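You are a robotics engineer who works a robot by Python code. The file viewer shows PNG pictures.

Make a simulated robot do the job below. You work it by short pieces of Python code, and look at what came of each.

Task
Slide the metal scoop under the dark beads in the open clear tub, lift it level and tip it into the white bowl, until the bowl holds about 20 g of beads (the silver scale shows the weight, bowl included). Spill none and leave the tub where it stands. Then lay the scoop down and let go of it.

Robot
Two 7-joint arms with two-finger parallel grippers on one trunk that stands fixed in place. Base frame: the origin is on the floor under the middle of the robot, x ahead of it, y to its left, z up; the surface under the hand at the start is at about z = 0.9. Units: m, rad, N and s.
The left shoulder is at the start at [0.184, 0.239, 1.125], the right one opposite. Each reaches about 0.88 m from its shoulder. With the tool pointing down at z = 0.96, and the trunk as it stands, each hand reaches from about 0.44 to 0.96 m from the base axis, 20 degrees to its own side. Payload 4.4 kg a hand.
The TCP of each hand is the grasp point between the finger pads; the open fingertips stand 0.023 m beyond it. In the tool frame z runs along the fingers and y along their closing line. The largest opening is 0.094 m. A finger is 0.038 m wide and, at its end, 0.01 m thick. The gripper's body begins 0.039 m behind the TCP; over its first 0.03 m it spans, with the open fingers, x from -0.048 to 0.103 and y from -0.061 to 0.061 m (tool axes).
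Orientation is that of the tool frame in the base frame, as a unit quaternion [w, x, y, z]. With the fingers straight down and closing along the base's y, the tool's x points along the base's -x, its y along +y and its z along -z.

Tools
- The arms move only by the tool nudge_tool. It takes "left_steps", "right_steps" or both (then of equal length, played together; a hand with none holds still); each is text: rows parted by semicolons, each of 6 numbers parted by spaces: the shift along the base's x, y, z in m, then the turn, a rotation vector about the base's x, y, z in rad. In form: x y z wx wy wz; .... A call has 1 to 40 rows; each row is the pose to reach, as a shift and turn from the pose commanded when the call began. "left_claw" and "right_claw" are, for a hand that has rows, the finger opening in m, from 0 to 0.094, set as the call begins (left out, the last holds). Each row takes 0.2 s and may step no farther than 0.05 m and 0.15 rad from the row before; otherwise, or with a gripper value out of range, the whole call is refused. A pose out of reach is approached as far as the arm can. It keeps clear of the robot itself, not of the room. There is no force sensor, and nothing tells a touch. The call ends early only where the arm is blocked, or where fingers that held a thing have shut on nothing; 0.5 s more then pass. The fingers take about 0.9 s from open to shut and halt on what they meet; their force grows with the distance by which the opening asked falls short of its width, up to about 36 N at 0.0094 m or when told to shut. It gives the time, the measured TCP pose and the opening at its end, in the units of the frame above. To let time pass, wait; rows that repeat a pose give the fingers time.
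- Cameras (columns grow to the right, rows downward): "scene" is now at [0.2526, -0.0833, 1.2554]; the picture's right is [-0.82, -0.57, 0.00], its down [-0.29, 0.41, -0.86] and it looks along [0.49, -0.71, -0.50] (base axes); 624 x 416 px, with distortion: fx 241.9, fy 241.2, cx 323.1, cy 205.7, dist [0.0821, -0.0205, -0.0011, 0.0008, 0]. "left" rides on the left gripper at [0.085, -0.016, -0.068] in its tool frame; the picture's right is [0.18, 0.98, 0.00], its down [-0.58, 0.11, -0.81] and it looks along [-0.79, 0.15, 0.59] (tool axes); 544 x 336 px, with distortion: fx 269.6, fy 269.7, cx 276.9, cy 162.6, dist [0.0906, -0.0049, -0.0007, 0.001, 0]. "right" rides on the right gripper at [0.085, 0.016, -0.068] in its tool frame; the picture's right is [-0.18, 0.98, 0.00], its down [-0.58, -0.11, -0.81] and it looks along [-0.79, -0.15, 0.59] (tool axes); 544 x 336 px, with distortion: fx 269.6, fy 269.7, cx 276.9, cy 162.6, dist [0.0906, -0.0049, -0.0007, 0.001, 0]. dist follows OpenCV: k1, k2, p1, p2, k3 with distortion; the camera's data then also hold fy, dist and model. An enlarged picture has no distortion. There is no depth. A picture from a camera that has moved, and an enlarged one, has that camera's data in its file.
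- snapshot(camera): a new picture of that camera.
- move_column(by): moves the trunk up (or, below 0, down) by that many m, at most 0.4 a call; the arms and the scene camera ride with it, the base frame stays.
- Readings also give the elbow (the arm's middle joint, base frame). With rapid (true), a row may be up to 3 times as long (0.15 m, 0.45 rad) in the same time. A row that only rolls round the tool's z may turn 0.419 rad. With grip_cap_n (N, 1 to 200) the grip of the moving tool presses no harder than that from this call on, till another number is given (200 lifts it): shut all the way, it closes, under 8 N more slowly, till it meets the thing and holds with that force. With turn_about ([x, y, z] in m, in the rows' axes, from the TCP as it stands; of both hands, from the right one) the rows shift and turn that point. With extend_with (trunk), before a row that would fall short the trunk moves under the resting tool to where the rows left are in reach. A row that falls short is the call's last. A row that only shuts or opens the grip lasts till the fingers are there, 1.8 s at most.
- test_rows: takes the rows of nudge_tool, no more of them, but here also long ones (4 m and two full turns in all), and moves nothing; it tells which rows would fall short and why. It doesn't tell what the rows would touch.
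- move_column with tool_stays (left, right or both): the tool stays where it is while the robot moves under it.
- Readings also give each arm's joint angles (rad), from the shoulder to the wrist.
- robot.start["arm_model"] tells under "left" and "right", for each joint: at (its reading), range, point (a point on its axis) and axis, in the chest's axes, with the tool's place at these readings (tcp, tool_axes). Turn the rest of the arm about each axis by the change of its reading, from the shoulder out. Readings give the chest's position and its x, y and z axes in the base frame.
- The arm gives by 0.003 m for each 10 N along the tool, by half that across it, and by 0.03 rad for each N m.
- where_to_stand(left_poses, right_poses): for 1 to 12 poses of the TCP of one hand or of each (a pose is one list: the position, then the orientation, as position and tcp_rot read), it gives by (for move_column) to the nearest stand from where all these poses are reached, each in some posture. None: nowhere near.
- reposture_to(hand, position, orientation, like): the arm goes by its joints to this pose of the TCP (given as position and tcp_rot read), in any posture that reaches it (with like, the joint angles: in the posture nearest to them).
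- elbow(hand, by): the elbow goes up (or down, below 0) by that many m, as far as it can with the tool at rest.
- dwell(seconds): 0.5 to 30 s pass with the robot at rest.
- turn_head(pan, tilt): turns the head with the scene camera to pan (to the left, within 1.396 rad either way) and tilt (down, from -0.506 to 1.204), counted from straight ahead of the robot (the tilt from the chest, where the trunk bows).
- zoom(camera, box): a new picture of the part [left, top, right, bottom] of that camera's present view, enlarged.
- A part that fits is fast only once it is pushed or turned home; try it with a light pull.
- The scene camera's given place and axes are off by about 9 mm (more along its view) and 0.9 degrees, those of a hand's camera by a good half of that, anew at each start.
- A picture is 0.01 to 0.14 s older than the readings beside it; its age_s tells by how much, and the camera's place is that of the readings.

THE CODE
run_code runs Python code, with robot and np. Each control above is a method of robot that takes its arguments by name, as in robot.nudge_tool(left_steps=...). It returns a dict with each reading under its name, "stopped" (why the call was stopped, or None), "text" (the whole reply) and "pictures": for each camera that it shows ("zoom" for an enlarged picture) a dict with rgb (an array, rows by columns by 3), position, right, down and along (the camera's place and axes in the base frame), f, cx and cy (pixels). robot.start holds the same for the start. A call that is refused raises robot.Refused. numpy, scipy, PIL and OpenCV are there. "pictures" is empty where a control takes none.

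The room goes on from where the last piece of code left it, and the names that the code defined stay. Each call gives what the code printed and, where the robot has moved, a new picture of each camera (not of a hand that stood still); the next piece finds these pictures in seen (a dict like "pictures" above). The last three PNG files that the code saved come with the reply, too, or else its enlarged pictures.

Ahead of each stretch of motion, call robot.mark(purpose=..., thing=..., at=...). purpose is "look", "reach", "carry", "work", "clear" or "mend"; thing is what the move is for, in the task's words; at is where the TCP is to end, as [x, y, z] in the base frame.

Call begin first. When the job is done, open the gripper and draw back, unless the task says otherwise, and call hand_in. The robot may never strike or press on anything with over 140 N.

Request:
begin()

```text
The code runs in /workdir/runs/start0.
t: 0.0
left_position: [0.4685, 0.3066, 1.15]
left_tcp_rot: [0.0, -0.001, 1.0, 0.0]
left_width: 0.094
left_joint angles: [1.443, 1.782, -0.449, 2.316, -1.038, 1.784, -2.072]
left_elbow: [0.2841, 0.5885, 1.2261]
right_position: [0.4229, -0.4932, 1.1333]
right_tcp_rot: [0.001, 0.0, 1.0, -0.001]
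right_width: 0.0938
right_joint angles: [-0.288, 1.52, 1.23, 2.124, 1.873, -2.011, 0.518]
right_elbow: [0.1404, -0.6231, 1.1367]
trunk travel left (down, up): [-0.134, 0.255]
chest position: [0.1379, 0.0002, 1.1261]
chest axes: [[0.9091, 0.0, -0.4166], [0.0, 1.0, 0.0], [0.4166, 0.0, 0.9091]]
head pan, tilt: [-0.963, 0.529]
at 0 s; pictures: scene, right, left
```

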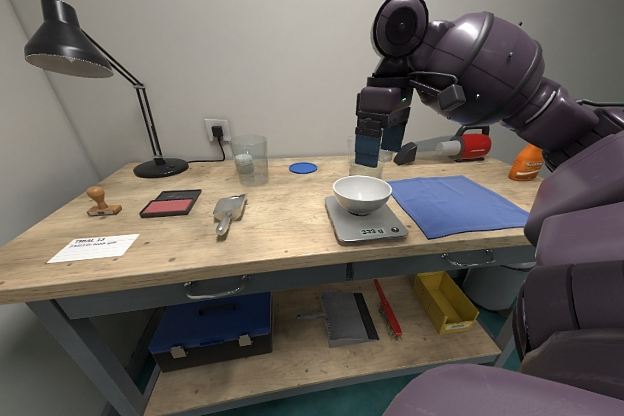

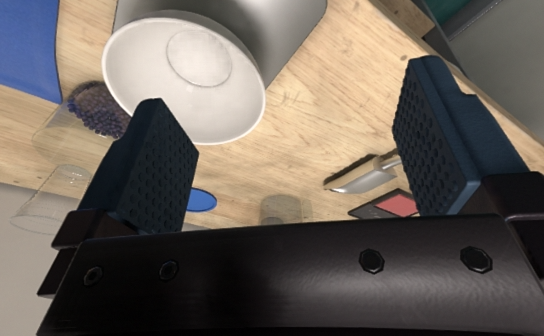

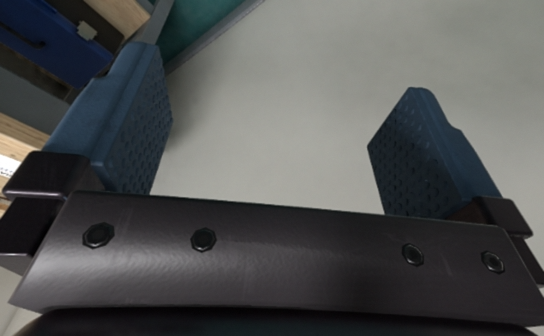

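```python
import json
s=robot.start
print(s.keys())
print(s['arm_model'])
for k,p in s['pictures'].items():
    print(k,{a:(b if a!='rgb' else b.shape) for a,b in p.items()})
z1=robot.zoom(camera='scene',box=[190,120,330,250])
z2=robot.zoom(camera='scene',box=[310,120,450,250])
z3=robot.zoom(camera='right',box=[0,0,272,240])
print(z1['text'])
```

```text
dict_keys(['stopped', 'text', 't', 'left_position', 'left_tcp_rot', 'left_width', 'left_joint angles', 'left_elbow', 'right_position', 'right_tcp_rot', 'right_width', 'right_joint angles', 'right_elbow', 'trunk travel left (down, up)', 'chest position', 'chest axes', 'head pan, tilt', 'pictures', 'arm_model'])
{'left': {'at': [1.44321, 1.78128, -0.44907, 2.3157, -1.03899, 1.78355, -2.0724], 'range': [[-1.15192, 2.96706], [-0.40143, 2.56563], [-2.56563, 2.56563], [0.03491, 2.51327], [-2.86234, 2.86234], [-2.00713, 2.00713], [-3.00197, 3.00197]], 'point': [[0.02, 0.1708, 0.0], [0.0417, 0.2391, 0.0182], [0.0516, 0.3464, 0.0501], [0.0921, 0.5876, 0.1494], [0.1434, 0.509, 0.2159], [0.2231, 0.3076, 0.3071], [0.2461, 0.3076, 0.2571]], 'axis': [[0.0, -0.9553, -0.2955], [0.1272, -0.2931, 0.9476], [-0.0888, -0.9549, -0.2835], [0.8347, 0.084, -0.5442], [-0.3393, 0.8568, -0.3883], [0.7971, 0.4811, 0.3651], [-0.4166, 0.0004, 0.9091]], 'slides': [False, False, False, False, False, False, False], 'tcp': [0.2906, 0.3076, 0.1599], 'tool_axes': [[-0.9091, -0.0003, -0.4166], [-0.0001, 1.0, -0.0005], [0.4166, -0.0004, -0.9091]]}, 'right': {'at': [-0.28798, 1.51948, 1.22993, 2.12372, 1.87291, -2.00992, 0.51819], 'range': [[-1.15192, 2.96706], [-0.40143, 2.56563], [-2.56563, 2.56563], [0.03491, 2.51327], [-2.86234, 2.86234], [-2.00713, 2.00713], [-3.00197, 3.00197]], 'point': [[0.02, -0.1708, 0.0], [0.0138, -0.2445, 0.0009], [0.0028, -0.3562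, -0.0034], [-0.0047, -0.6196, 0.0126], [0.0617, -0.5983, 0.1041], [0.1882, -0.493, 0.2719], [0.2111, -0.4931, 0.2219]], 'axis': [[0.0, -0.9553, 0.2955], [-0.9588, 0.0839, 0.2713], [-0.0977, -0.9945, -0.0378], [-0.8145, 0.0581, 0.5773], [0.5381, 0.4481, 0.714], [0.4497, -0.869, 0.2065], [0.4165, -0.0005, -0.9091]], 'slides': [False, False, False, False, False, False, False], 'tcp': [0.2556, -0.4931, 0.1246], 'tool_axes': [[-0.9091, 0.0006, -0.4165], [0.0008, 1.0, -0.0002], [0.4165, -0.0005, -0.9091]]}}
scene {'position': array([ 0.2526, -0.0833,  1.2554]), 'right': array([-0.8216, -0.5701,  0.    ]), 'down': array([-0.2874,  0.4142, -0.8636]), 'along': array([ 0.4923, -0.7095, -0.5042]), 'f': 241.9, 'cx': 323.1, 'cy': 205.7, 'fy': 241.2, 'dist': array([ 0.0821, -0.0205, -0.0011,  0.0008,  0.    ]), 'model': 'radial', 'age_s': 0.036, 'rgb': (416, 624, 3)}
right {'position': array([ 0.3374, -0.4769,  1.2022]), 'right': array([ 1.849e-01,  9.828e-01, -5.000e-04]), 'down': array([ 0.5816, -0.109 ,  0.8061]), 'along': array([ 0.7922, -0.1494, -0.5918]), 'f': 269.6, 'cx': 276.9, 'cy': 162.6, 'fy': 269.7, 'dist': array([ 0.0906, -0.0049, -0.0007,  0.001 ,  0.    ]), 'model': 'radial', 'age_s': 0.025, 'rgb': (336, 544, 3)}
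left {'position': array([0.3829, 0.2929, 1.219 ]), 'right': array([-1.848e-01,  9.828e-01,  9.000e-04]), 'down': array([0.5807, 0.1085, 0.8068]), 'along': array([ 0.7928,  0.1496, -0.5908]), 'f': 269.6, 'cx': 276.9, 'cy': 162.6, 'fy': 269.7, 'dist': array([ 0.0906, -0.0049, -0.0007,  0.001 ,  0.    ]), 'model': 'radial', 'age_s': 0.033, 'rgb': (336, 544, 3)}
3.20 times; it has an f, cx and cy of its own
at 0 s; pictures: 002_zoom.png, 003_zoom.png, 004_zoom.png
```

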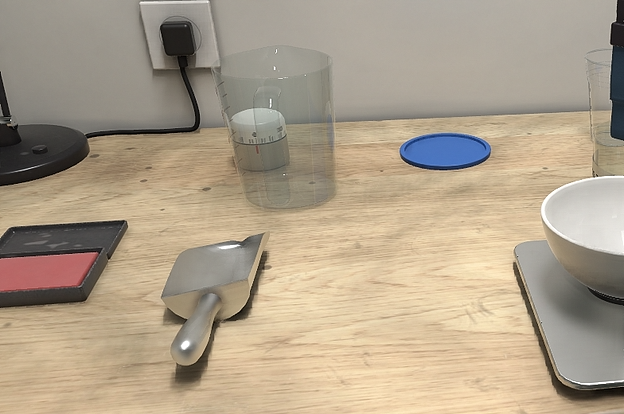

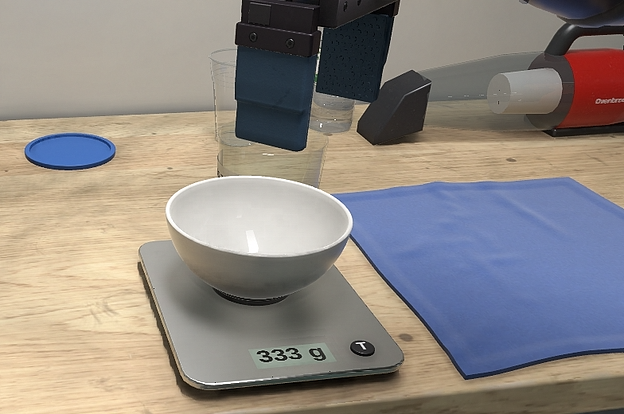

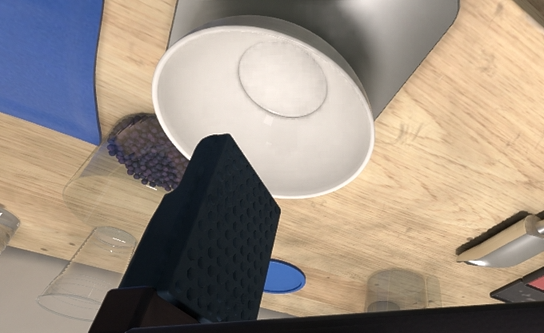

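```python
import cv2
from PIL import Image
from scipy.spatial.transform import Rotation as R
np.set_printoptions(precision=4,suppress=True)
def ray(p,u,v):
    if 'dist' in p and p.get('dist') is not None:
        K=np.array([[p['f'],0,p['cx']],[0,p.get('fy',p['f']),p['cy']],[0,0,1]])
        x,y=cv2.undistortPoints(np.array([[[u,v]]],float),K,np.array(p['dist'],float))[0,0]
    else:
        x=(u-p['cx'])/p['f'];y=(v-p['cy'])/p.get('fy',p['f'])
    d=x*np.array(p['right'])+y*np.array(p['down'])+np.array(p['along'])
    return np.array(p['position']),d/np.linalg.norm(d)
def onz(p,u,v,z=0.9):
    o,d=ray(p,u,v);return o+d*(z-o[2])/d[2]
def proj(p,X):
    X=np.atleast_2d(X)-np.array(p['position'])
    c=np.stack([X@np.array(p['right']),X@np.array(p['down']),X@np.array(p['along'])],1)
    x=c[:,0]/c[:,2];y=c[:,1]/c[:,2]
    if p.get('dist') is not None:
        k1,k2,p1,p2,k3=p['dist'];r2=x*x+y*y
        k=1+k1*r2+k2*r2*r2+k3*r2**3
        x,y=x*k+2*p1*x*y+p2*(r2+2*x*x),y*k+p1*(r2+2*y*y)+2*p2*x*y
    return np.stack([p['f']*x+p['cx'],p.get('fy',p['f'])*y+p['cy']],1)
def tri(obs):
    A=np.zeros((3,3));b=np.zeros(3);rs=[]
    for p,u,v in obs:
        o,d=ray(p,u,v);M=np.eye(3)-np.outer(d,d);A+=M;b+=M@o;rs.append((o,M))
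    X=np.linalg.solve(A,b)
    return X,[float(np.linalg.norm(M@(X-o))) for o,M in rs]
S0=s['pictures']['scene'];R0=s['pictures']['right']
Z1=z1['pictures']['zoom'];Z2=z2['pictures']['zoom'];Z3=z3['pictures']['zoom']
print({a:b for a,b in Z1.items() if a!='rgb'})
print('lid',tri([(Z1,445,150),(Z3,281,277)]))
print('front edge',onz(S0,0,291),onz(S0,200,267),onz(S0,530,246))
print('back edge',onz(S0,130,163),onz(S0,300,157),onz(S0,440,152))
print('scoop',onz(Z1,185,352,0.915),onz(Z1,207,297,0.915),onz(Z1,267,234,0.9),onz(Z1,180,255,0.9))
print('scale corners',onz(Z2,140,245,0.915),onz(Z2,185,388,0.915),onz(Z2,408,366,0.915))
for b in [[200,185,260,245],[335,125,405,195],[345,210,405,250]]:
    robot.zoom(camera='scene',box=b)
```

```text
{'position': array([ 0.2526, -0.0833,  1.2554]), 'right': array([-0.8216, -0.5701,  0.    ]), 'down': array([-0.2874,  0.4142, -0.8636]), 'along': array([ 0.4923, -0.7095, -0.5042]), 'f': 774.3, 'cx': 509.4, 'cy': 271.9, 'age_s': 0.036}
lid (array([ 0.7861, -0.7216,  0.9356]), [0.0038567400446538093, 0.0038567400446536827])
front edge [ 0.8909 -0.0225  0.9   ] [ 0.6627 -0.2426  0.9   ] [ 0.1288 -0.6963  0.9   ]
back edge [ 1.4148 -0.4233  0.9   ] [ 0.9279 -0.8772  0.9   ] [ 0.4397 -1.2845  0.9   ]
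scoop [ 0.7153 -0.3286  0.915 ] [ 0.7668 -0.3861  0.915 ] [ 0.8401 -0.5075  0.9   ] [ 0.8736 -0.4319  0.9   ]
scale corners [ 0.6087 -0.606   0.915 ] [ 0.4649 -0.4512  0.915 ] [ 0.3458 -0.5643  0.915 ]
at 0 s; pictures: 005_zoom.png, 006_zoom.png, 007_zoom.png
```

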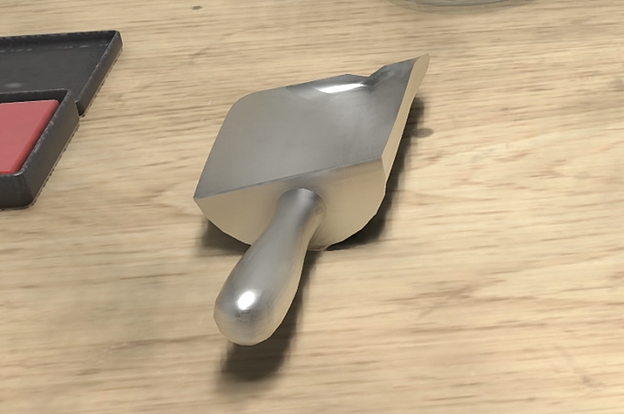

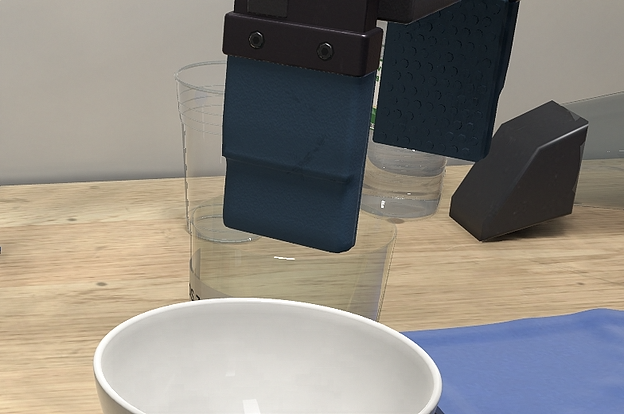

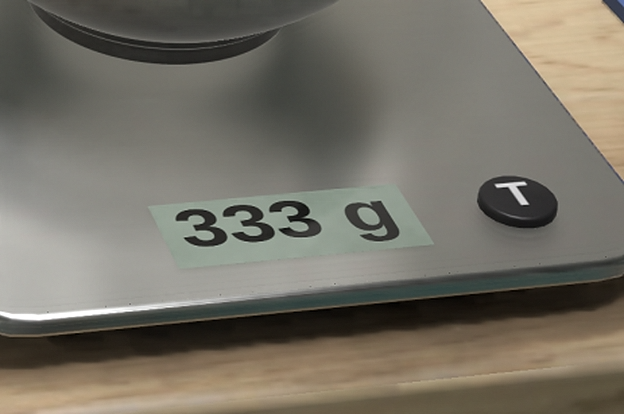

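```python
ZS=robot.zoom(camera='scene',box=[200,185,260,245])['pictures']['zoom']
ZT=robot.zoom(camera='scene',box=[335,125,405,195])['pictures']['zoom']
ZB=robot.zoom(camera='scene',box=[315,165,415,250])['pictures']['zoom']
ZR1=robot.zoom(camera='right',box=[310,130,420,215])['pictures']['zoom']
ZR2=robot.zoom(camera='right',box=[10,65,150,195])['pictures']['zoom']
for n,p in [('a',ZB),('b',ZR1),('c',ZR2)]:
    Image.fromarray(p['rgb']).resize((p['rgb'].shape[1]*2,p['rgb'].shape[0]*2),Image.LANCZOS).save(n+'.png')
```

```text
at 0 s; pictures: a.png, b.png, c.png
```

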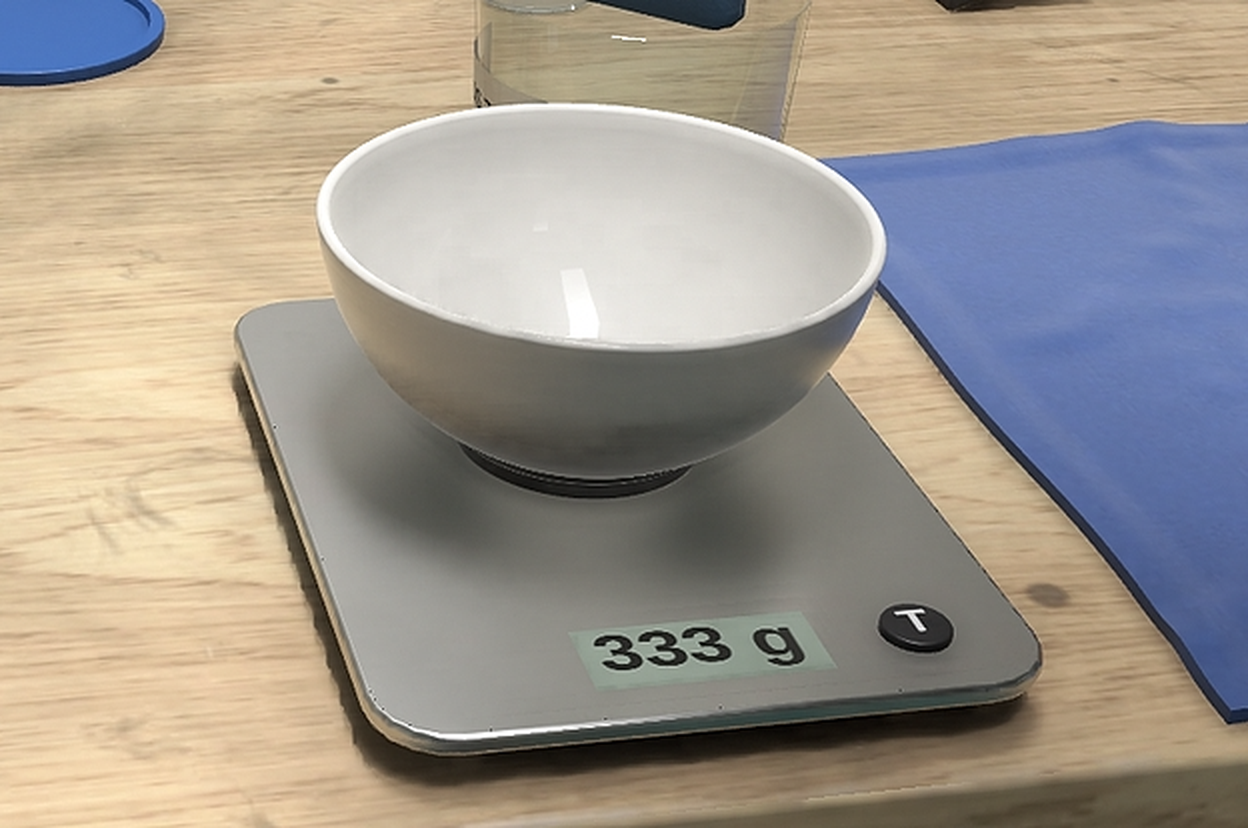

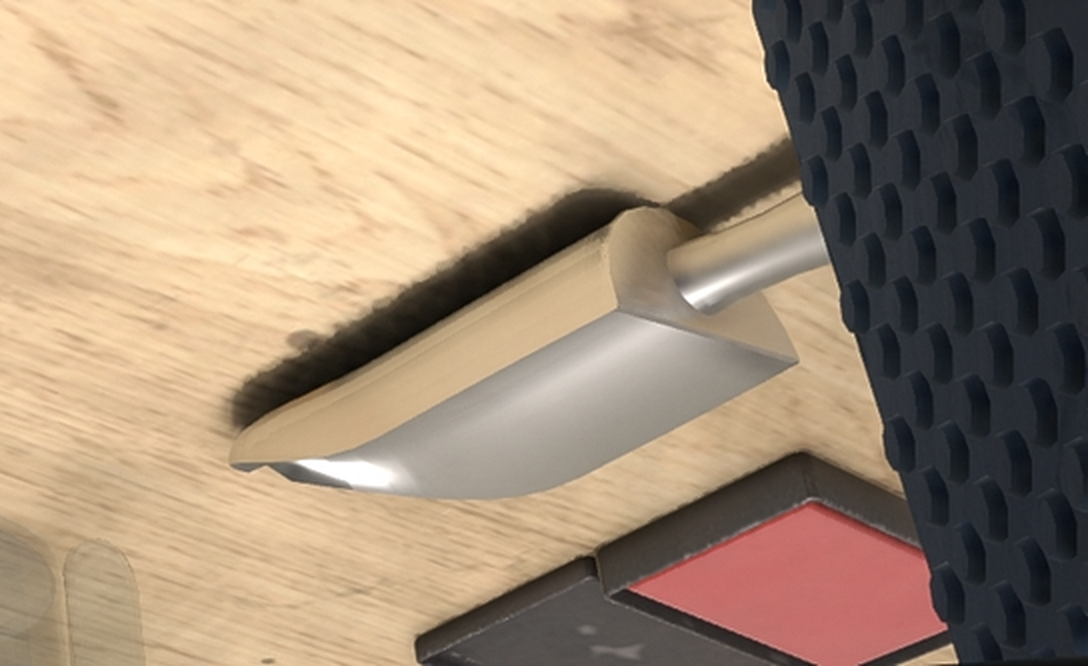

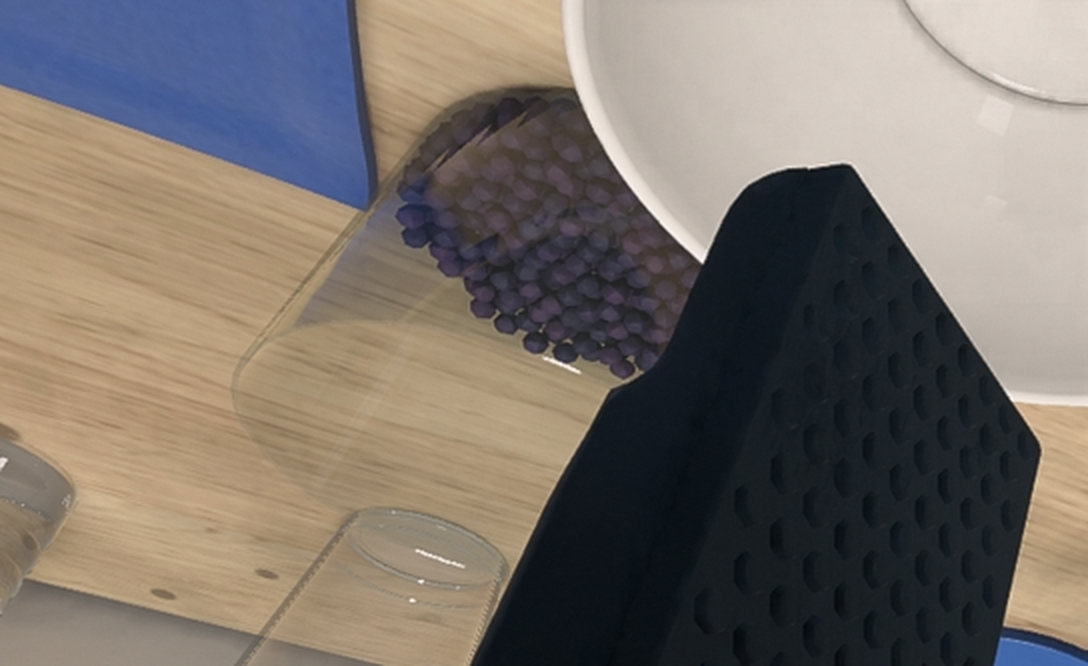

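```python
print('knot',tri([(ZS,423,132),(ZR1,303/2,338/2)]))
A,_=tri([(ZS,194,198),(ZR1,798/2,361/2)]);print('backL',A,_)
B,_=tri([(ZS,382,159),(ZR1,619/2,309/2)]);print('backR',B,_,np.linalg.norm(A-B))
print('tip?',tri([(ZS,428,56),(ZR1,231/2,463/2)]))
from scipy.optimize import least_squares
def fitcirc(obs,x0):
    def res(x):
        r=[]
        for p,u,v in obs:
            o,d=ray(p,u,v);t=(x[2]-o[2])/d[2];X=o+d*t
            th=np.linspace(0,2*np.pi,1441)
            C=np.stack([x[0]+x[3]*np.cos(th),x[1]+x[3]*np.sin(th),0*th+x[2]],1)-o
            C/=np.linalg.norm(C,axis=1)[:,None]
            a=np.linalg.norm(C-d,axis=1);i=np.argmin(a[:-1])
            tt=C[i+1]-C[i-1 if i>0 else -2];tt/=np.linalg.norm(tt);e=C[i]-d
            r.append(np.dot(e,np.cross(tt,d))*1000)
        return r
    f=least_squares(res,x0,diff_step=1e-4)
    return f.x,np.round(f.fun,1)
bo=[(ZB,u/2,v/2) for u,v in [(316,212),(360,148),(450,114),(570,102),(700,118),(820,160),(886,245),(800,327),(630,351),(480,328),(370,283)]]
bo+=[(Z3,u,v) for u,v in [(152,90),(175,45),(240,26),(310,44),(360,90),(374,135),(345,184),(295,198),(165,135)]]
print(fitcirc(bo,[0.47,-0.56,1.0,0.07]))
```

```text
knot (array([ 0.7727, -0.4517,  0.9133]), [0.0024682339388108158, 0.0024682339388106185])
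backL [ 0.763  -0.3457  0.9392] [0.002329229476131649, 0.002329229476131705]
backR [ 0.7148 -0.3912  0.9508] [0.003546789095973569, 0.003546789095973424] 0.06722491684727394
tip? (array([ 0.7886, -0.472 ,  0.9359]), [0.0031197700305560716, 0.003119770030556157])
(array([ 0.4972, -0.5951,  0.9876,  0.0739]), array([-11.5, -10.5,  -7. ,  -4.1,  -2.2,   2.6,  12.3,  10. ,   5.8,
         1.1,  -2.7,  -0.8,  -5.9,  -5.7,  -0.7,   0.2,   3.3,   4.4,
         3.9,   5.2]))
at 0 s; pictures: none, as the robot has not moved
```

```python
print('tub bottom',[onz(ZR2,u/2,v/2,0.915) for u,v in [(520,88),(440,125),(400,190)]])
print('beads',[onz(ZR2,u/2,v/2,0.93) for u,v in [(412,235),(480,305),(535,343),(565,352),(622,368)]])
o,d=ray(ZT,293,220)
for t in (0.7,0.75,0.8): print(o+d*t, t*207/ZT['f'])
def Rtool(yaw,tilt,roll=0):
    # yaw: heading (deg); tilt: fingers leaning forward (deg)
    return R.from_euler('z',yaw,degrees=True)*R.from_euler('y',-tilt,degrees=True)*R.from_euler('x',roll,degrees=True)*R.from_matrix(np.diag([-1.,1,-1]))
def q2R(q): return R.from_quat([q[1],q[2],q[3],q[0]])
def R2q(r): q=r.as_quat();return [float(q[3]),float(q[0]),float(q[1]),float(q[2])]
cur={'p':np.array(s['right_position']),'R':q2R(s['right_tcp_rot'])}
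def rows(poses):
    return '; '.join(' '.join('%.5f'%v for v in list(np.array(p)-cur['p'])+list((r*cur['R'].inv()).as_rotvec())) for p,r in poses)
P=[([0.71,-0.335,0.94],Rtool(-50,22)),([0.68,-0.35,1.1],Rtool(-40,22)),([0.45,-0.75,1.15],Rtool(0,0)),([0.48,-0.75,1.07],Rtool(0,-45)),([0.44,-0.75,1.05],Rtool(0,30)),([0.36,-0.6,1.06],Rtool(0,30)),([0.38,-0.6,1.09],Rtool(0,-15))]
print(robot.test_rows(right_steps=rows(P))['text'])
print(robot.where_to_stand(right_poses=[list(p)+R2q(r) for p,r in P])['text'])
```

```text
tub bottom [array([ 0.5126, -0.7416,  0.915 ]), array([ 0.5189, -0.7694,  0.915 ]), array([ 0.5357, -0.7957,  0.915 ])]
beads [array([ 0.5392, -0.7877,  0.93  ]), array([ 0.5652, -0.7891,  0.93  ]), array([ 0.5816, -0.7849,  0.93  ]), array([ 0.5865, -0.7792,  0.93  ]), array([ 0.5956, -0.7676,  0.93  ])]
[ 0.5218 -0.6842  1.0177] 0.1005272651588733
[ 0.541  -0.7271  1.0008] 0.10770778409879284
[ 0.5602 -0.77    0.9838] 0.11488830303871238
right hand would fall short: row 4, 5 (row 4: joint 6 at its end (1 is at the shoulder); short by 0.037 m and 0.349 rad; another posture of the arm reaches the last pose; with extend_with the robot looks for a place from which the rows are in reach)
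by: 0.0
at 0 s; pictures: scene
```

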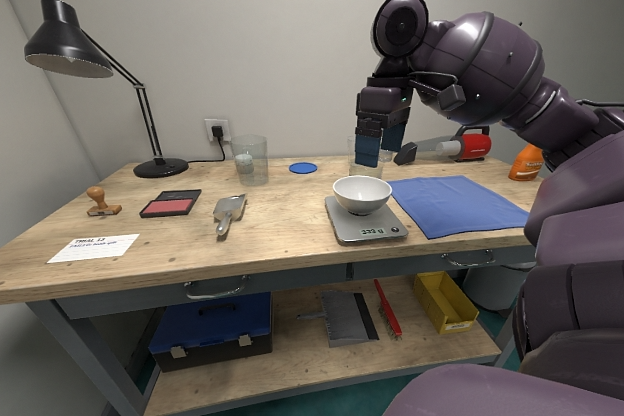

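```python
M=s['arm_model']['right']
q0=np.array(M['at']);rng=np.array(M['range']);pts=np.array(M['point']);axs=np.array(M['axis']);axs/=np.linalg.norm(axs,axis=1)[:,None]
T0=np.array(M['tool_axes']);tcp0=np.array(M['tcp'])
CH=(np.array(s['chest position']),np.array(s['chest axes']).T)
print(CH[1]@T0.T, CH[0]+CH[1]@tcp0)
def rod(a,t):
    K=np.array([[0,-a[2],a[1]],[a[2],0,-a[0]],[-a[1],a[0],0]]);return np.eye(3)+np.sin(t)*K+(1-np.cos(t))*K@K
def fk(q,ch):
    Rm=ch[1].copy();t=ch[0].copy();P=[];Ax=[]
    for i in range(7):
        P.append(Rm@pts[i]+t);Ax.append(Rm@axs[i])
        Ri=rod(axs[i],q[i]-q0[i]);t=t+Rm@(pts[i]-Ri@pts[i]);Rm=Rm@Ri
    return Rm@tcp0+t,Rm@T0.T,np.array(P),np.array(Ax)
def ik(p,r,q,ch,it=120):
    q=q.copy();Rt=r.as_matrix();mid=rng.mean(1);hw=(rng[:,1]-rng[:,0])/2
    for k in range(it):
        x,Rm,P,Ax=fk(q,ch)
        e=np.r_[np.array(p)-x,0.3*R.from_matrix(Rt@Rm.T).as_rotvec()]
        J=np.vstack([np.cross(Ax,x-P).T,0.3*Ax.T])
        Jp=J.T@np.linalg.inv(J@J.T+1e-4*np.eye(6))
        u=(q-mid)/hw
        dq=Jp@e+(np.eye(7)-Jp@J)@(-0.15*u**7/hw*(k<it-10))
        dq*=min(1,0.2/np.abs(dq).max());q=np.clip(q+dq,rng[:,0],rng[:,1])
    return q,np.linalg.norm(e),np.min(np.minimum(q-rng[:,0],rng[:,1]-q)),P[3]
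tub=np.array([0.55,-0.745])
def scoop_pose(tip,yaw,pitch,gt=22,L=0.15,h=0.022):
    Rs=R.from_euler('z',yaw,degrees=True)*R.from_euler('y',pitch,degrees=True)
    return np.array(tip)-Rs.apply([L,0,-h]),Rtool(yaw,gt-pitch)
for name,ch in [('now',CH),('up.15',(np.array([0.06,0,1.276]),rod([0,1,0],0.18))),('up.25',(np.array([0.0,0,1.376]),rod([0,1,0],0.0)))]:
    for yaw in (-50,-20,0,20,40,60):
        q=q0.copy();out=[]
        f=np.array([np.cos(np.radians(yaw)),np.sin(np.radians(yaw))])
        for tip,pit in [([*tub,1.03],30),([*(tub-0.02*f),0.92],75),([*(tub+0.04*f),0.93],45),([*(tub+0.04*f),1.02],-10),([*(np.array([0.497,-0.595])),1.02],-10),([0.497,-0.595,0.98],35)]:
            q,e,m,el=ik(*scoop_pose(tip,yaw,pit),q,ch);out.append('%.3f/%.2f'%(e,m))
        print(name,yaw,out,el)
```

```text
[[-1.      0.0006 -0.0001]
 [ 0.0006  1.     -0.0005]
 [ 0.0001 -0.0005 -1.    ]] [ 0.4222 -0.4929  1.1329]
now -50 ['0.000/0.12', '0.174/0.00', '0.000/0.26', '0.000/0.52', '0.030/0.00', '0.000/0.20'] [ 0.1159 -0.6136  1.1828]
now -20 ['0.000/0.08', '0.132/0.00', '0.000/0.29', '0.000/0.14', '0.120/0.00', '0.000/0.17'] [ 0.0857 -0.557   1.2999]
now 0 ['0.000/0.08', '0.004/0.00', '0.000/0.34', '0.000/0.17', '0.095/0.00', '0.000/0.15'] [ 0.0855 -0.5518  1.309 ]
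now 20 ['0.000/0.12', '0.000/0.18', '0.000/0.39', '0.000/0.28', '0.037/0.00', '0.000/0.17'] [ 0.0947 -0.5525  1.3124]
now 40 ['0.000/0.20', '0.000/0.31', '0.000/0.40', '0.000/0.42', '0.000/0.49', '0.000/0.13'] [ 0.0988 -0.6106  1.1905]
now 60 ['0.000/0.40', '0.000/0.44', '0.000/0.46', '0.006/0.11', '0.000/0.39', '0.000/0.19'] [ 0.1204 -0.6132  1.1878]
up.15 -50 ['0.000/0.42', '0.389/0.00', '0.184/0.00', '0.057/0.00', '0.101/0.00', '0.000/0.53'] [ 0.153  -0.5829  1.4166]
up.15 -20 ['0.000/0.52', '0.094/0.00', '1.324/0.00', '1.325/0.00', '1.188/0.00', '1.156/0.00'] [0.1449 0.0846 1.5075]
up.15 0 ['0.000/0.49', '0.036/0.00', '0.000/0.34', '0.000/0.05', '0.000/0.39', '0.000/0.49'] [ 0.1349 -0.5794  1.4344]
up.15 20 ['0.000/0.46', '0.000/0.10', '0.000/0.41', '0.000/0.52', '0.000/0.56', '0.000/0.53'] [ 0.0962 -0.6127  1.3444]
up.15 40 ['0.000/0.43', '0.000/0.25', '0.000/0.54', '0.000/0.52', '0.000/0.68', '0.000/0.68'] [ 0.1212 -0.604   1.3722]
up.15 60 ['0.000/0.43', '0.000/0.38', '0.000/0.61', '0.054/0.22', '0.000/0.63', '0.000/0.64'] [ 0.1315 -0.6106  1.3424]
up.25 -50 ['0.000/0.50', '0.120/0.00', '0.030/0.00', '1.378/0.00', '1.302/0.00', '1.193/0.00'] [ 0.0573 -0.1533  1.7833]
up.25 -20 ['0.000/0.48', '0.106/0.00', '0.028/0.30', '0.000/1.04', '0.000/0.48', '0.000/0.65'] [ 0.1115 -0.6109  1.379 ]
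up.25 0 ['0.000/0.47', '0.093/0.00', '0.028/0.20', '0.000/1.08', '0.000/0.66', '0.000/0.61'] [ 0.1031 -0.6125  1.3748]
up.25 20 ['0.000/0.46', '0.069/0.00', '0.023/0.00', '1.557/0.00', '1.435/0.00', '1.374/0.00'] [ 0.0569 -0.0378  1.7374]
up.25 40 ['0.000/0.22', '0.041/0.02', '0.020/0.02', '0.043/0.20', '0.000/0.88', '0.000/0.57'] [ 0.1117 -0.6094  1.3478]
up.25 60 ['0.032/0.30', '0.012/0.20', '0.016/0.24', '0.106/0.24', '0.000/0.58', '0.000/0.61'] [ 0.1315 -0.6036  1.3385]
at 0 s; pictures: none, as the robot has not moved
```

```python
Rs0=q2R(s['right_tcp_rot']).as_matrix()
camT={'position':Rs0.T@(R0['position']-np.array(s['right_position'])),**{k:Rs0.T@R0[k] for k in ('right','down','along')}}
print(camT)
def handcam(p,r):
    m=r.as_matrix();c={k:R0[k] for k in ('f','fy','cx','cy','dist')}
    c['position']=np.array(p)+m@camT['position']
    for k in ('right','down','along'): c[k]=m@camT[k]
    return c
def circ(c,r,z,n=72):
    th=np.linspace(0,2*np.pi,n);return np.stack([c[0]+r*np.cos(th),c[1]+r*np.sin(th),0*th+z],1)
def draw(im,c,X,col,sc=1,th=1):
    uv=(proj(c,X)+0.5)*sc-0.5
    cv2.polylines(im,[np.round(np.clip(uv,-5e3,5e3)*16).astype(np.int32)],False,col,th,cv2.LINE_AA,4)
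ims=[]
for p,yaw,t in [([0.47,-0.46,1.14],-45,20),([0.50,-0.44,1.14],-55,20),([0.56,-0.40,1.12],-50,10),([0.67,-0.31,1.06],-50,10)]:
    c=handcam(p,Rtool(yaw,t));im=R0['rgb'].copy()
    draw(im,c,circ(tub,0.055,0.995),(255,0,0));draw(im,c,circ(tub,0.05,0.91),(255,0,0));draw(im,c,circ([0.497,-0.595],0.074,0.988),(0,255,0))
    draw(im,c,np.array([[0.69,-0.31,0.935],(A+B)/2,A,B,[0.7886,-0.472,0.9359]]),(255,255,0))
    ims.append(im)
Image.fromarray(np.vstack([np.hstack(ims[:2]),np.hstack(ims[2:])])).save('a.png')
```

```text
{'position': array([ 0.0854,  0.0162, -0.0691]), 'right': array([-0.1849,  0.9828, -0.0011]), 'down': array([-0.5832, -0.1106, -0.8047]), 'along': array([-0.791 , -0.1482,  0.5937])}
at 0 s; pictures: a.png
```

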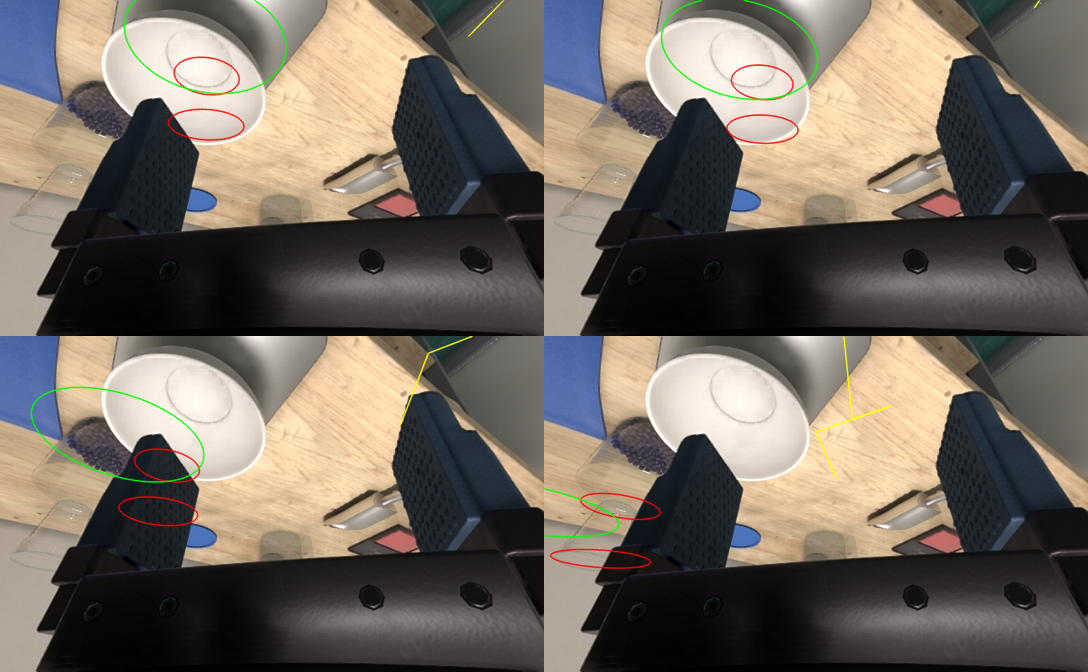

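```python
ims=[]
for p,yaw,t in [([0.60,-0.42,1.15],-55,22),([0.62,-0.41,1.14],-50,22),([0.62,-0.41,1.14],-45,5),([0.66,-0.30,1.02],-50,22)]:
    c=handcam(p,Rtool(yaw,t));im=R0['rgb'].copy()
    draw(im,c,circ(tub,0.055,0.995),(255,0,0));draw(im,c,circ(tub,0.05,0.91),(255,0,0));draw(im,c,circ([0.497,-0.595],0.074,0.988),(0,255,0))
    X=np.array([[0.69,-0.31,0.935],(A+B)/2,A,B,[0.7886,-0.472,0.9359]]);X=X[(X-c['position'])@c['along']>0.08]
    draw(im,c,X,(255,255,0))
    ims.append(im)
    print(robot.test_rows(right_steps=rows([(p,Rtool(yaw,t))]))['text'])
Image.fromarray(np.vstack([np.hstack(ims[:2]),np.hstack(ims[2:])])).save('a.png')
# keep sharp tiles of the present views for later measuring
def tiles(cam,boxes): return [robot.zoom(camera=cam,box=b)['pictures']['zoom'] for b in boxes]
HB=[[x,y,x+190,y+117] for y in (0,110) for x in (0,177,354)]
V={}
V['h0']=tiles('right',HB)
V['s0']=tiles('scene',[[x,y,x+156,y+104] for y in (110,190) for x in (30,170,310,420)])
Image.fromarray(np.vstack([np.hstack(ims[:2]),np.hstack(ims[2:])])).save('a.png')
```

```text
every row is in reach
every row is in reach
every row is in reach
every row is in reach
at 0 s; pictures: scene, a.png
```

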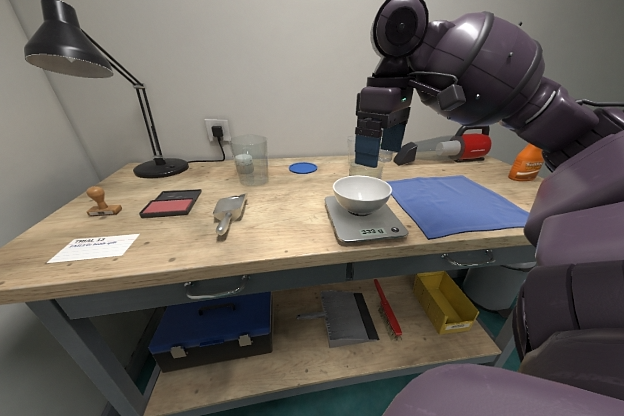

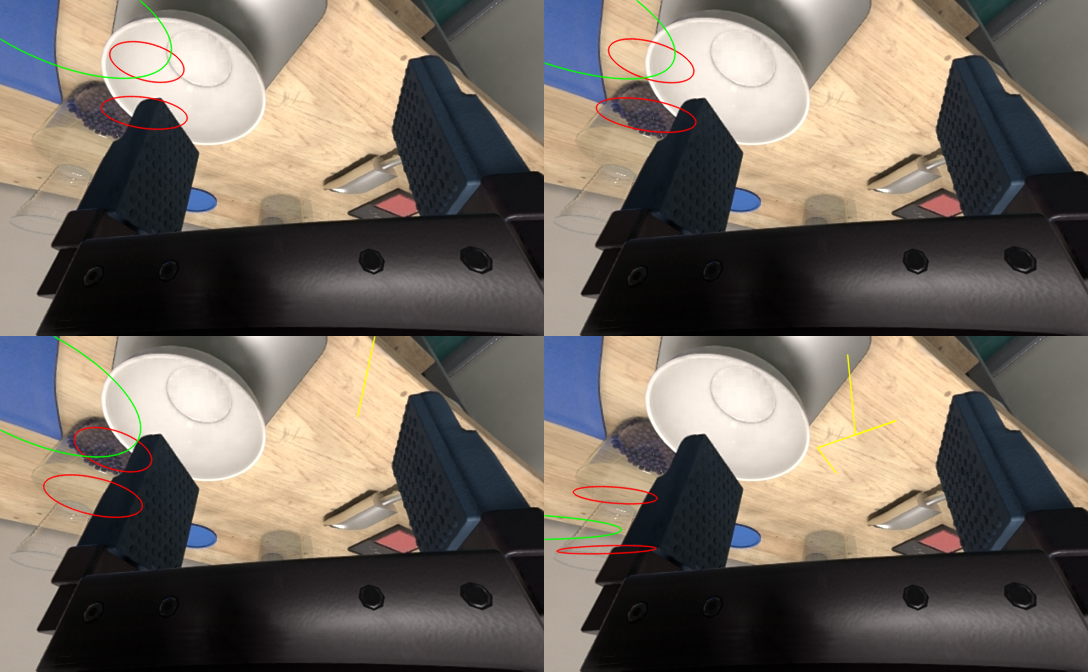

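```python
from scipy.spatial.transform import Slerp
log=[]
def send(poses,**kw):
    r=robot.nudge_tool(right_steps=rows(poses),**kw)
    cur['p']=np.array(poses[-1][0],float);cur['R']=poses[-1][1]
    mp=np.array(r['right_position']);mR=q2R(r['right_tcp_rot'])
    print('t',r['t'],'stopped',r['stopped'],'pos',mp,'err',mp-cur['p'],'rot err',(mR*cur['R'].inv()).as_rotvec(),'w',r['right_width'],'q',r['right_joint angles'])
    log.append(r);return r
def line(p,r,n,p0=None,r0=None,ease=True):
    p0=cur['p'] if p0 is None else np.array(p0);r0=cur['R'] if r0 is None else r0
    sl=Slerp([0,1],R.concatenate([r0,r]));out=[]
    for i in range(1,n+1):
        u=i/n
        if ease: u=0.5*u+0.5*(3*u*u-2*u**3)
        out.append((p0+(np.array(p)-p0)*u,sl(min(u,1))))
    return out
robot.mark(purpose='reach',thing='metal scoop',at=[0.64,-0.39,1.12])
r1=send(line([0.64,-0.39,1.12],Rtool(-46,5),9))
```

```text
t 2.4 stopped None pos [ 0.6393 -0.3897  1.1181] err [-0.0007  0.0003 -0.0019] rot err [0.0028 0.0013 0.001 ] w 0.0938 q [-0.464, 2.222, 0.998, 1.698, 1.955, -1.468, 1.347]
at 2 s; pictures: scene, right
```

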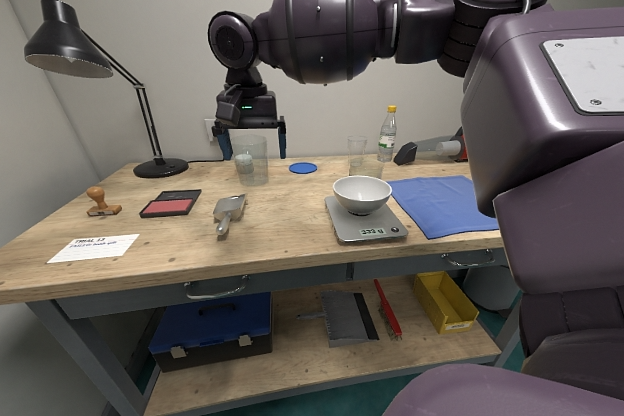

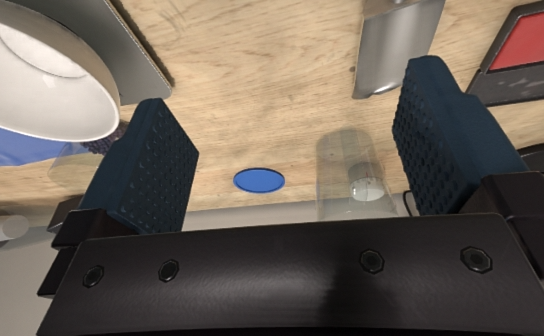

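```python
H1=seen['right'];S1=seen['scene']
print(S1['position'],r1['chest position'])
V['h1']=tiles('right',HB)
T1=robot.zoom(camera='scene',box=[335,125,405,195])['pictures']['zoom']
G1=robot.zoom(camera='scene',box=[200,100,304,170])['pictures']['zoom']
H1s=robot.zoom(camera='right',box=[310,0,480,105])['pictures']['zoom']
H1t=robot.zoom(camera='right',box=[20,110,160,196])['pictures']['zoom']
robot.mark(purpose='reach',thing='metal scoop',at=[0.64,-0.39,1.12])
r2=robot.move_column(by=0.13,tool_stays='right')
print(r2['text'])
T2=robot.zoom(camera='scene',box=[310,110,440,220])['pictures']['zoom']
def show(p,n='a',sc=2):
    im=p['rgb'] if isinstance(p,dict) else p
    Image.fromarray(im).resize((int(im.shape[1]*sc),int(im.shape[0]*sc)),Image.LANCZOS).save(n+'.png')
show(T1,'a');show(H1s,'b');show(T2,'c')
```

```text
[ 0.2523 -0.0836  1.2556] [0.1376, -0.0001, 1.1263]
t: 4.7
left_position: [0.4692, 0.307, 1.2571]
left_tcp_rot: [0.0, -0.001, 1.0, 0.0]
left_width: 0.094
left_joint angles: [1.332, 1.501, -0.686, 2.112, -1.206, 1.857, -2.128]
left_elbow: [0.271, 0.5724, 1.3102]
right_position: [0.6393, -0.3898, 1.1177]
right_tcp_rot: [0.04, 0.389, 0.92, -0.015]
right_width: 0.0938
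right_joint angles: [-1.037, 2.557, 0.904, 1.442, 2.089, -1.129, 1.194]
right_elbow: [0.3187, -0.4694, 1.3979]
right hand out of reach, approached as far as the arm can: row 1
trunk travel left (down, up): [-0.24, 0.149]
chest position: [0.0618, -0.0001, 1.2297]
chest axes: [[0.9924, 0.0, -0.1234], [0.0, 1.0, 0.0], [0.1234, 0.0, 0.9924]]
head pan, tilt: [-0.963, 0.529]
at 5 s; pictures: scene, left, a.png, b.png, c.png
```

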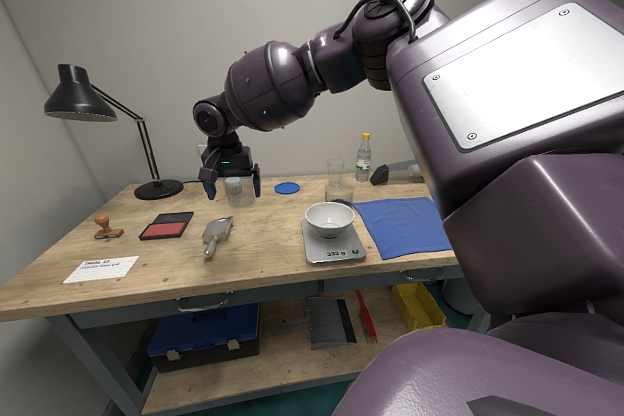

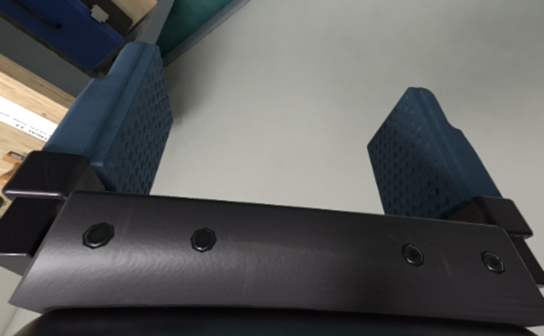

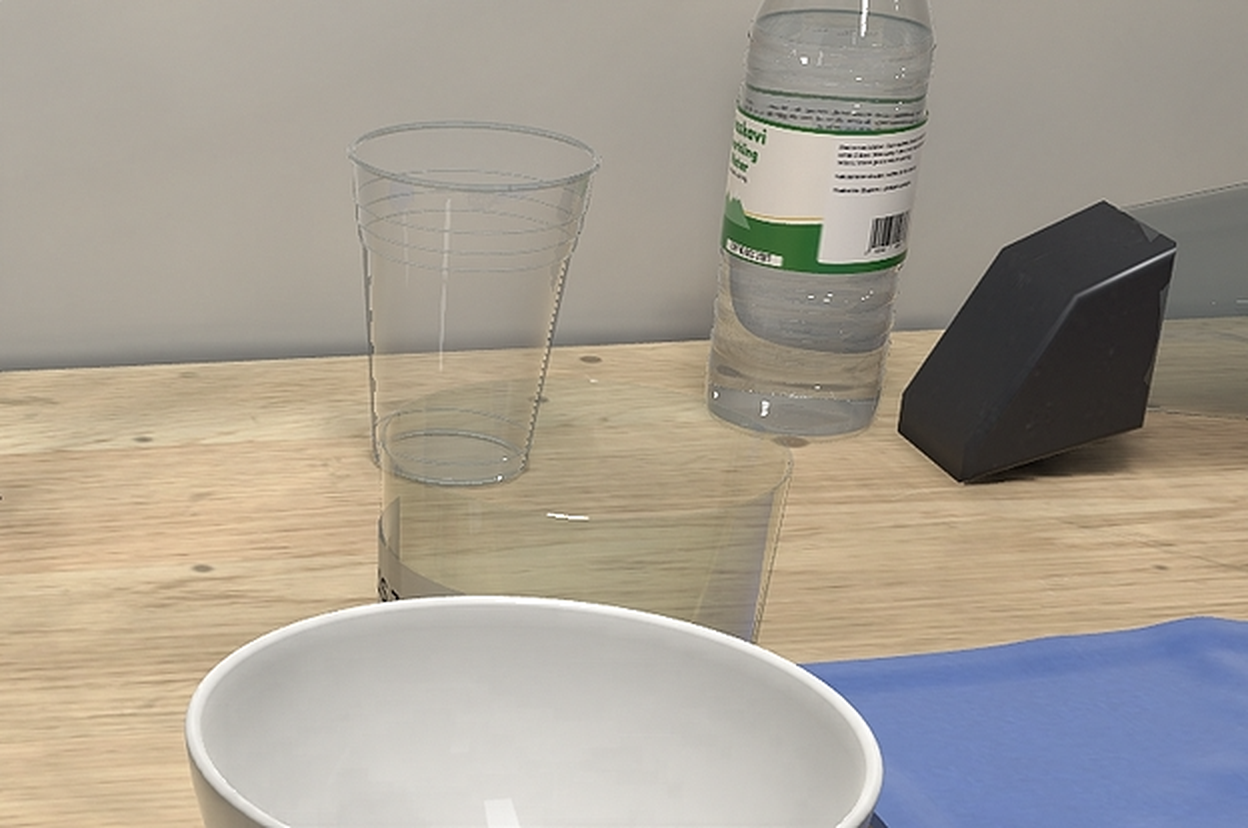

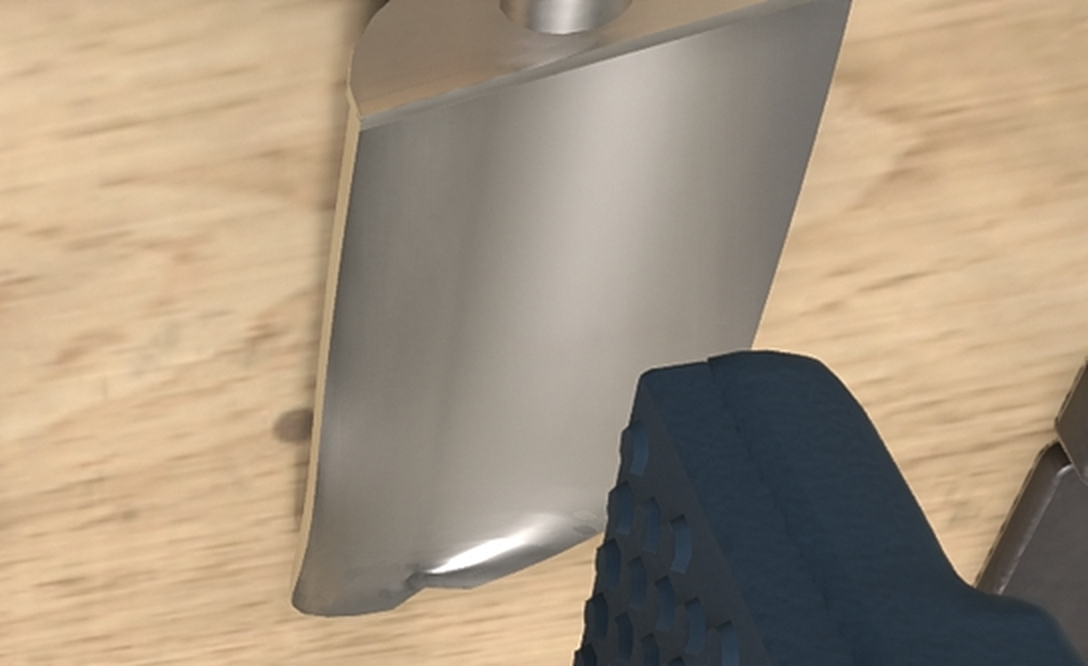

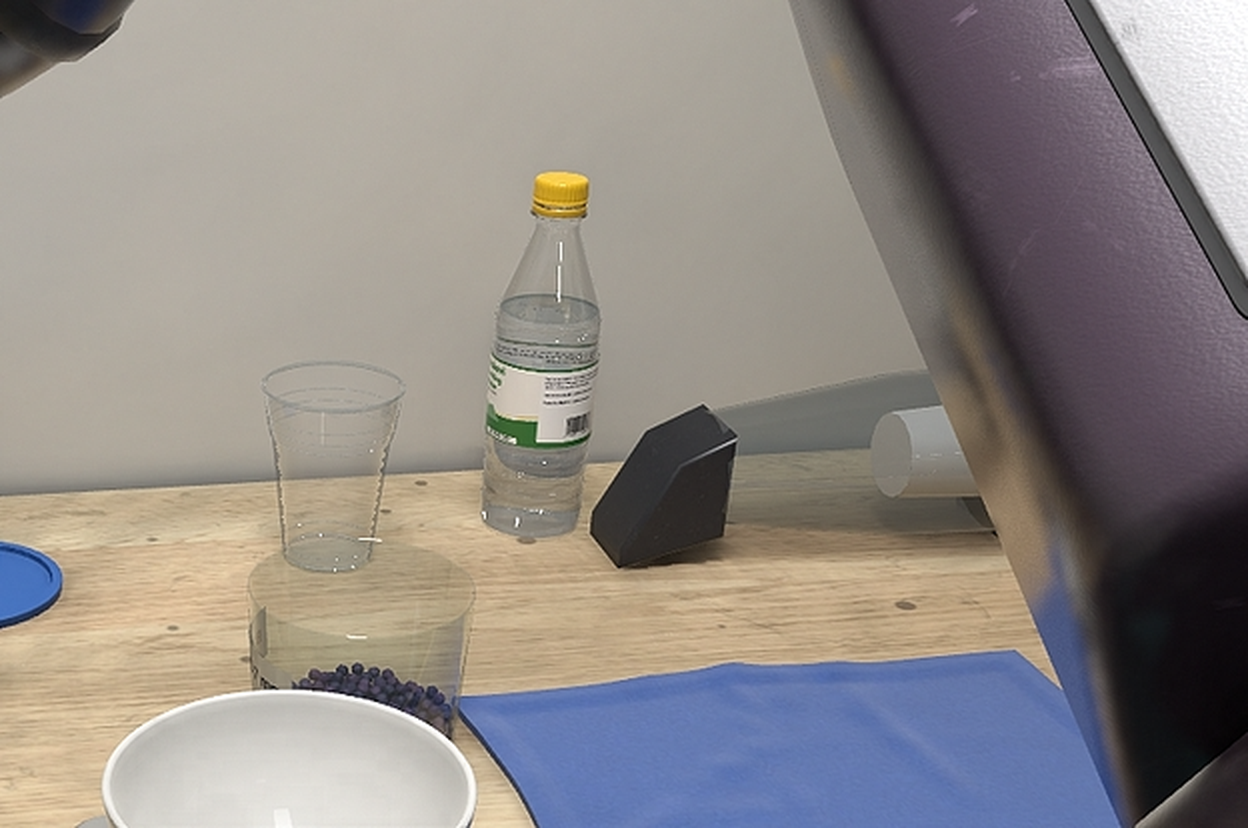

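```python
S2=seen['scene']
V['s2']=tiles('scene',[[x,y,x+130,y+87] for y in (150,215) for x in (70,180,290,380)])
T2=robot.zoom(camera='scene',box=[290,170,394,240])['pictures']['zoom']
ZS2=robot.zoom(camera='scene',box=[170,195,274,265])['pictures']['zoom']
G2=robot.zoom(camera='scene',box=[180,140,284,210])['pictures']['zoom']
gx=np.arange(0.25,1.05,0.001);gy=np.arange(-0.15,-1.05,-0.001)
def ortho(ps,z,fix=None):
    X,Y=np.meshgrid(gx,gy);P=np.stack([X.ravel(),Y.ravel(),0*X.ravel()+z],1)
    out=np.zeros(X.shape+(3,),np.uint8);idx=-np.ones(X.shape,int)
    for i,p in enumerate(ps):
        c=fix(p) if fix else p
        uv=proj(c,P).reshape(X.shape+(2,)).astype(np.float32);h,w=p['rgb'].shape[:2]
        ok=(((P-c['position'])@c['along'])>0.02).reshape(X.shape)&(uv[...,0]>1)&(uv[...,0]<w-2)&(uv[...,1]>1)&(uv[...,1]<h-2)
        im=cv2.remap(p['rgb'],uv[...,0],uv[...,1],cv2.INTER_LINEAR);out[ok]=im[ok];idx[ok]=i
    return out,idx
O={k:ortho(v,0.905) for k,v in V.items()}
Image.fromarray(np.vstack([np.hstack([O['h0'][0],O['h1'][0]]),np.hstack([O['s0'][0],O['s2'][0]])])).save('a.png')
```

```text
at 5 s; pictures: a.png
```

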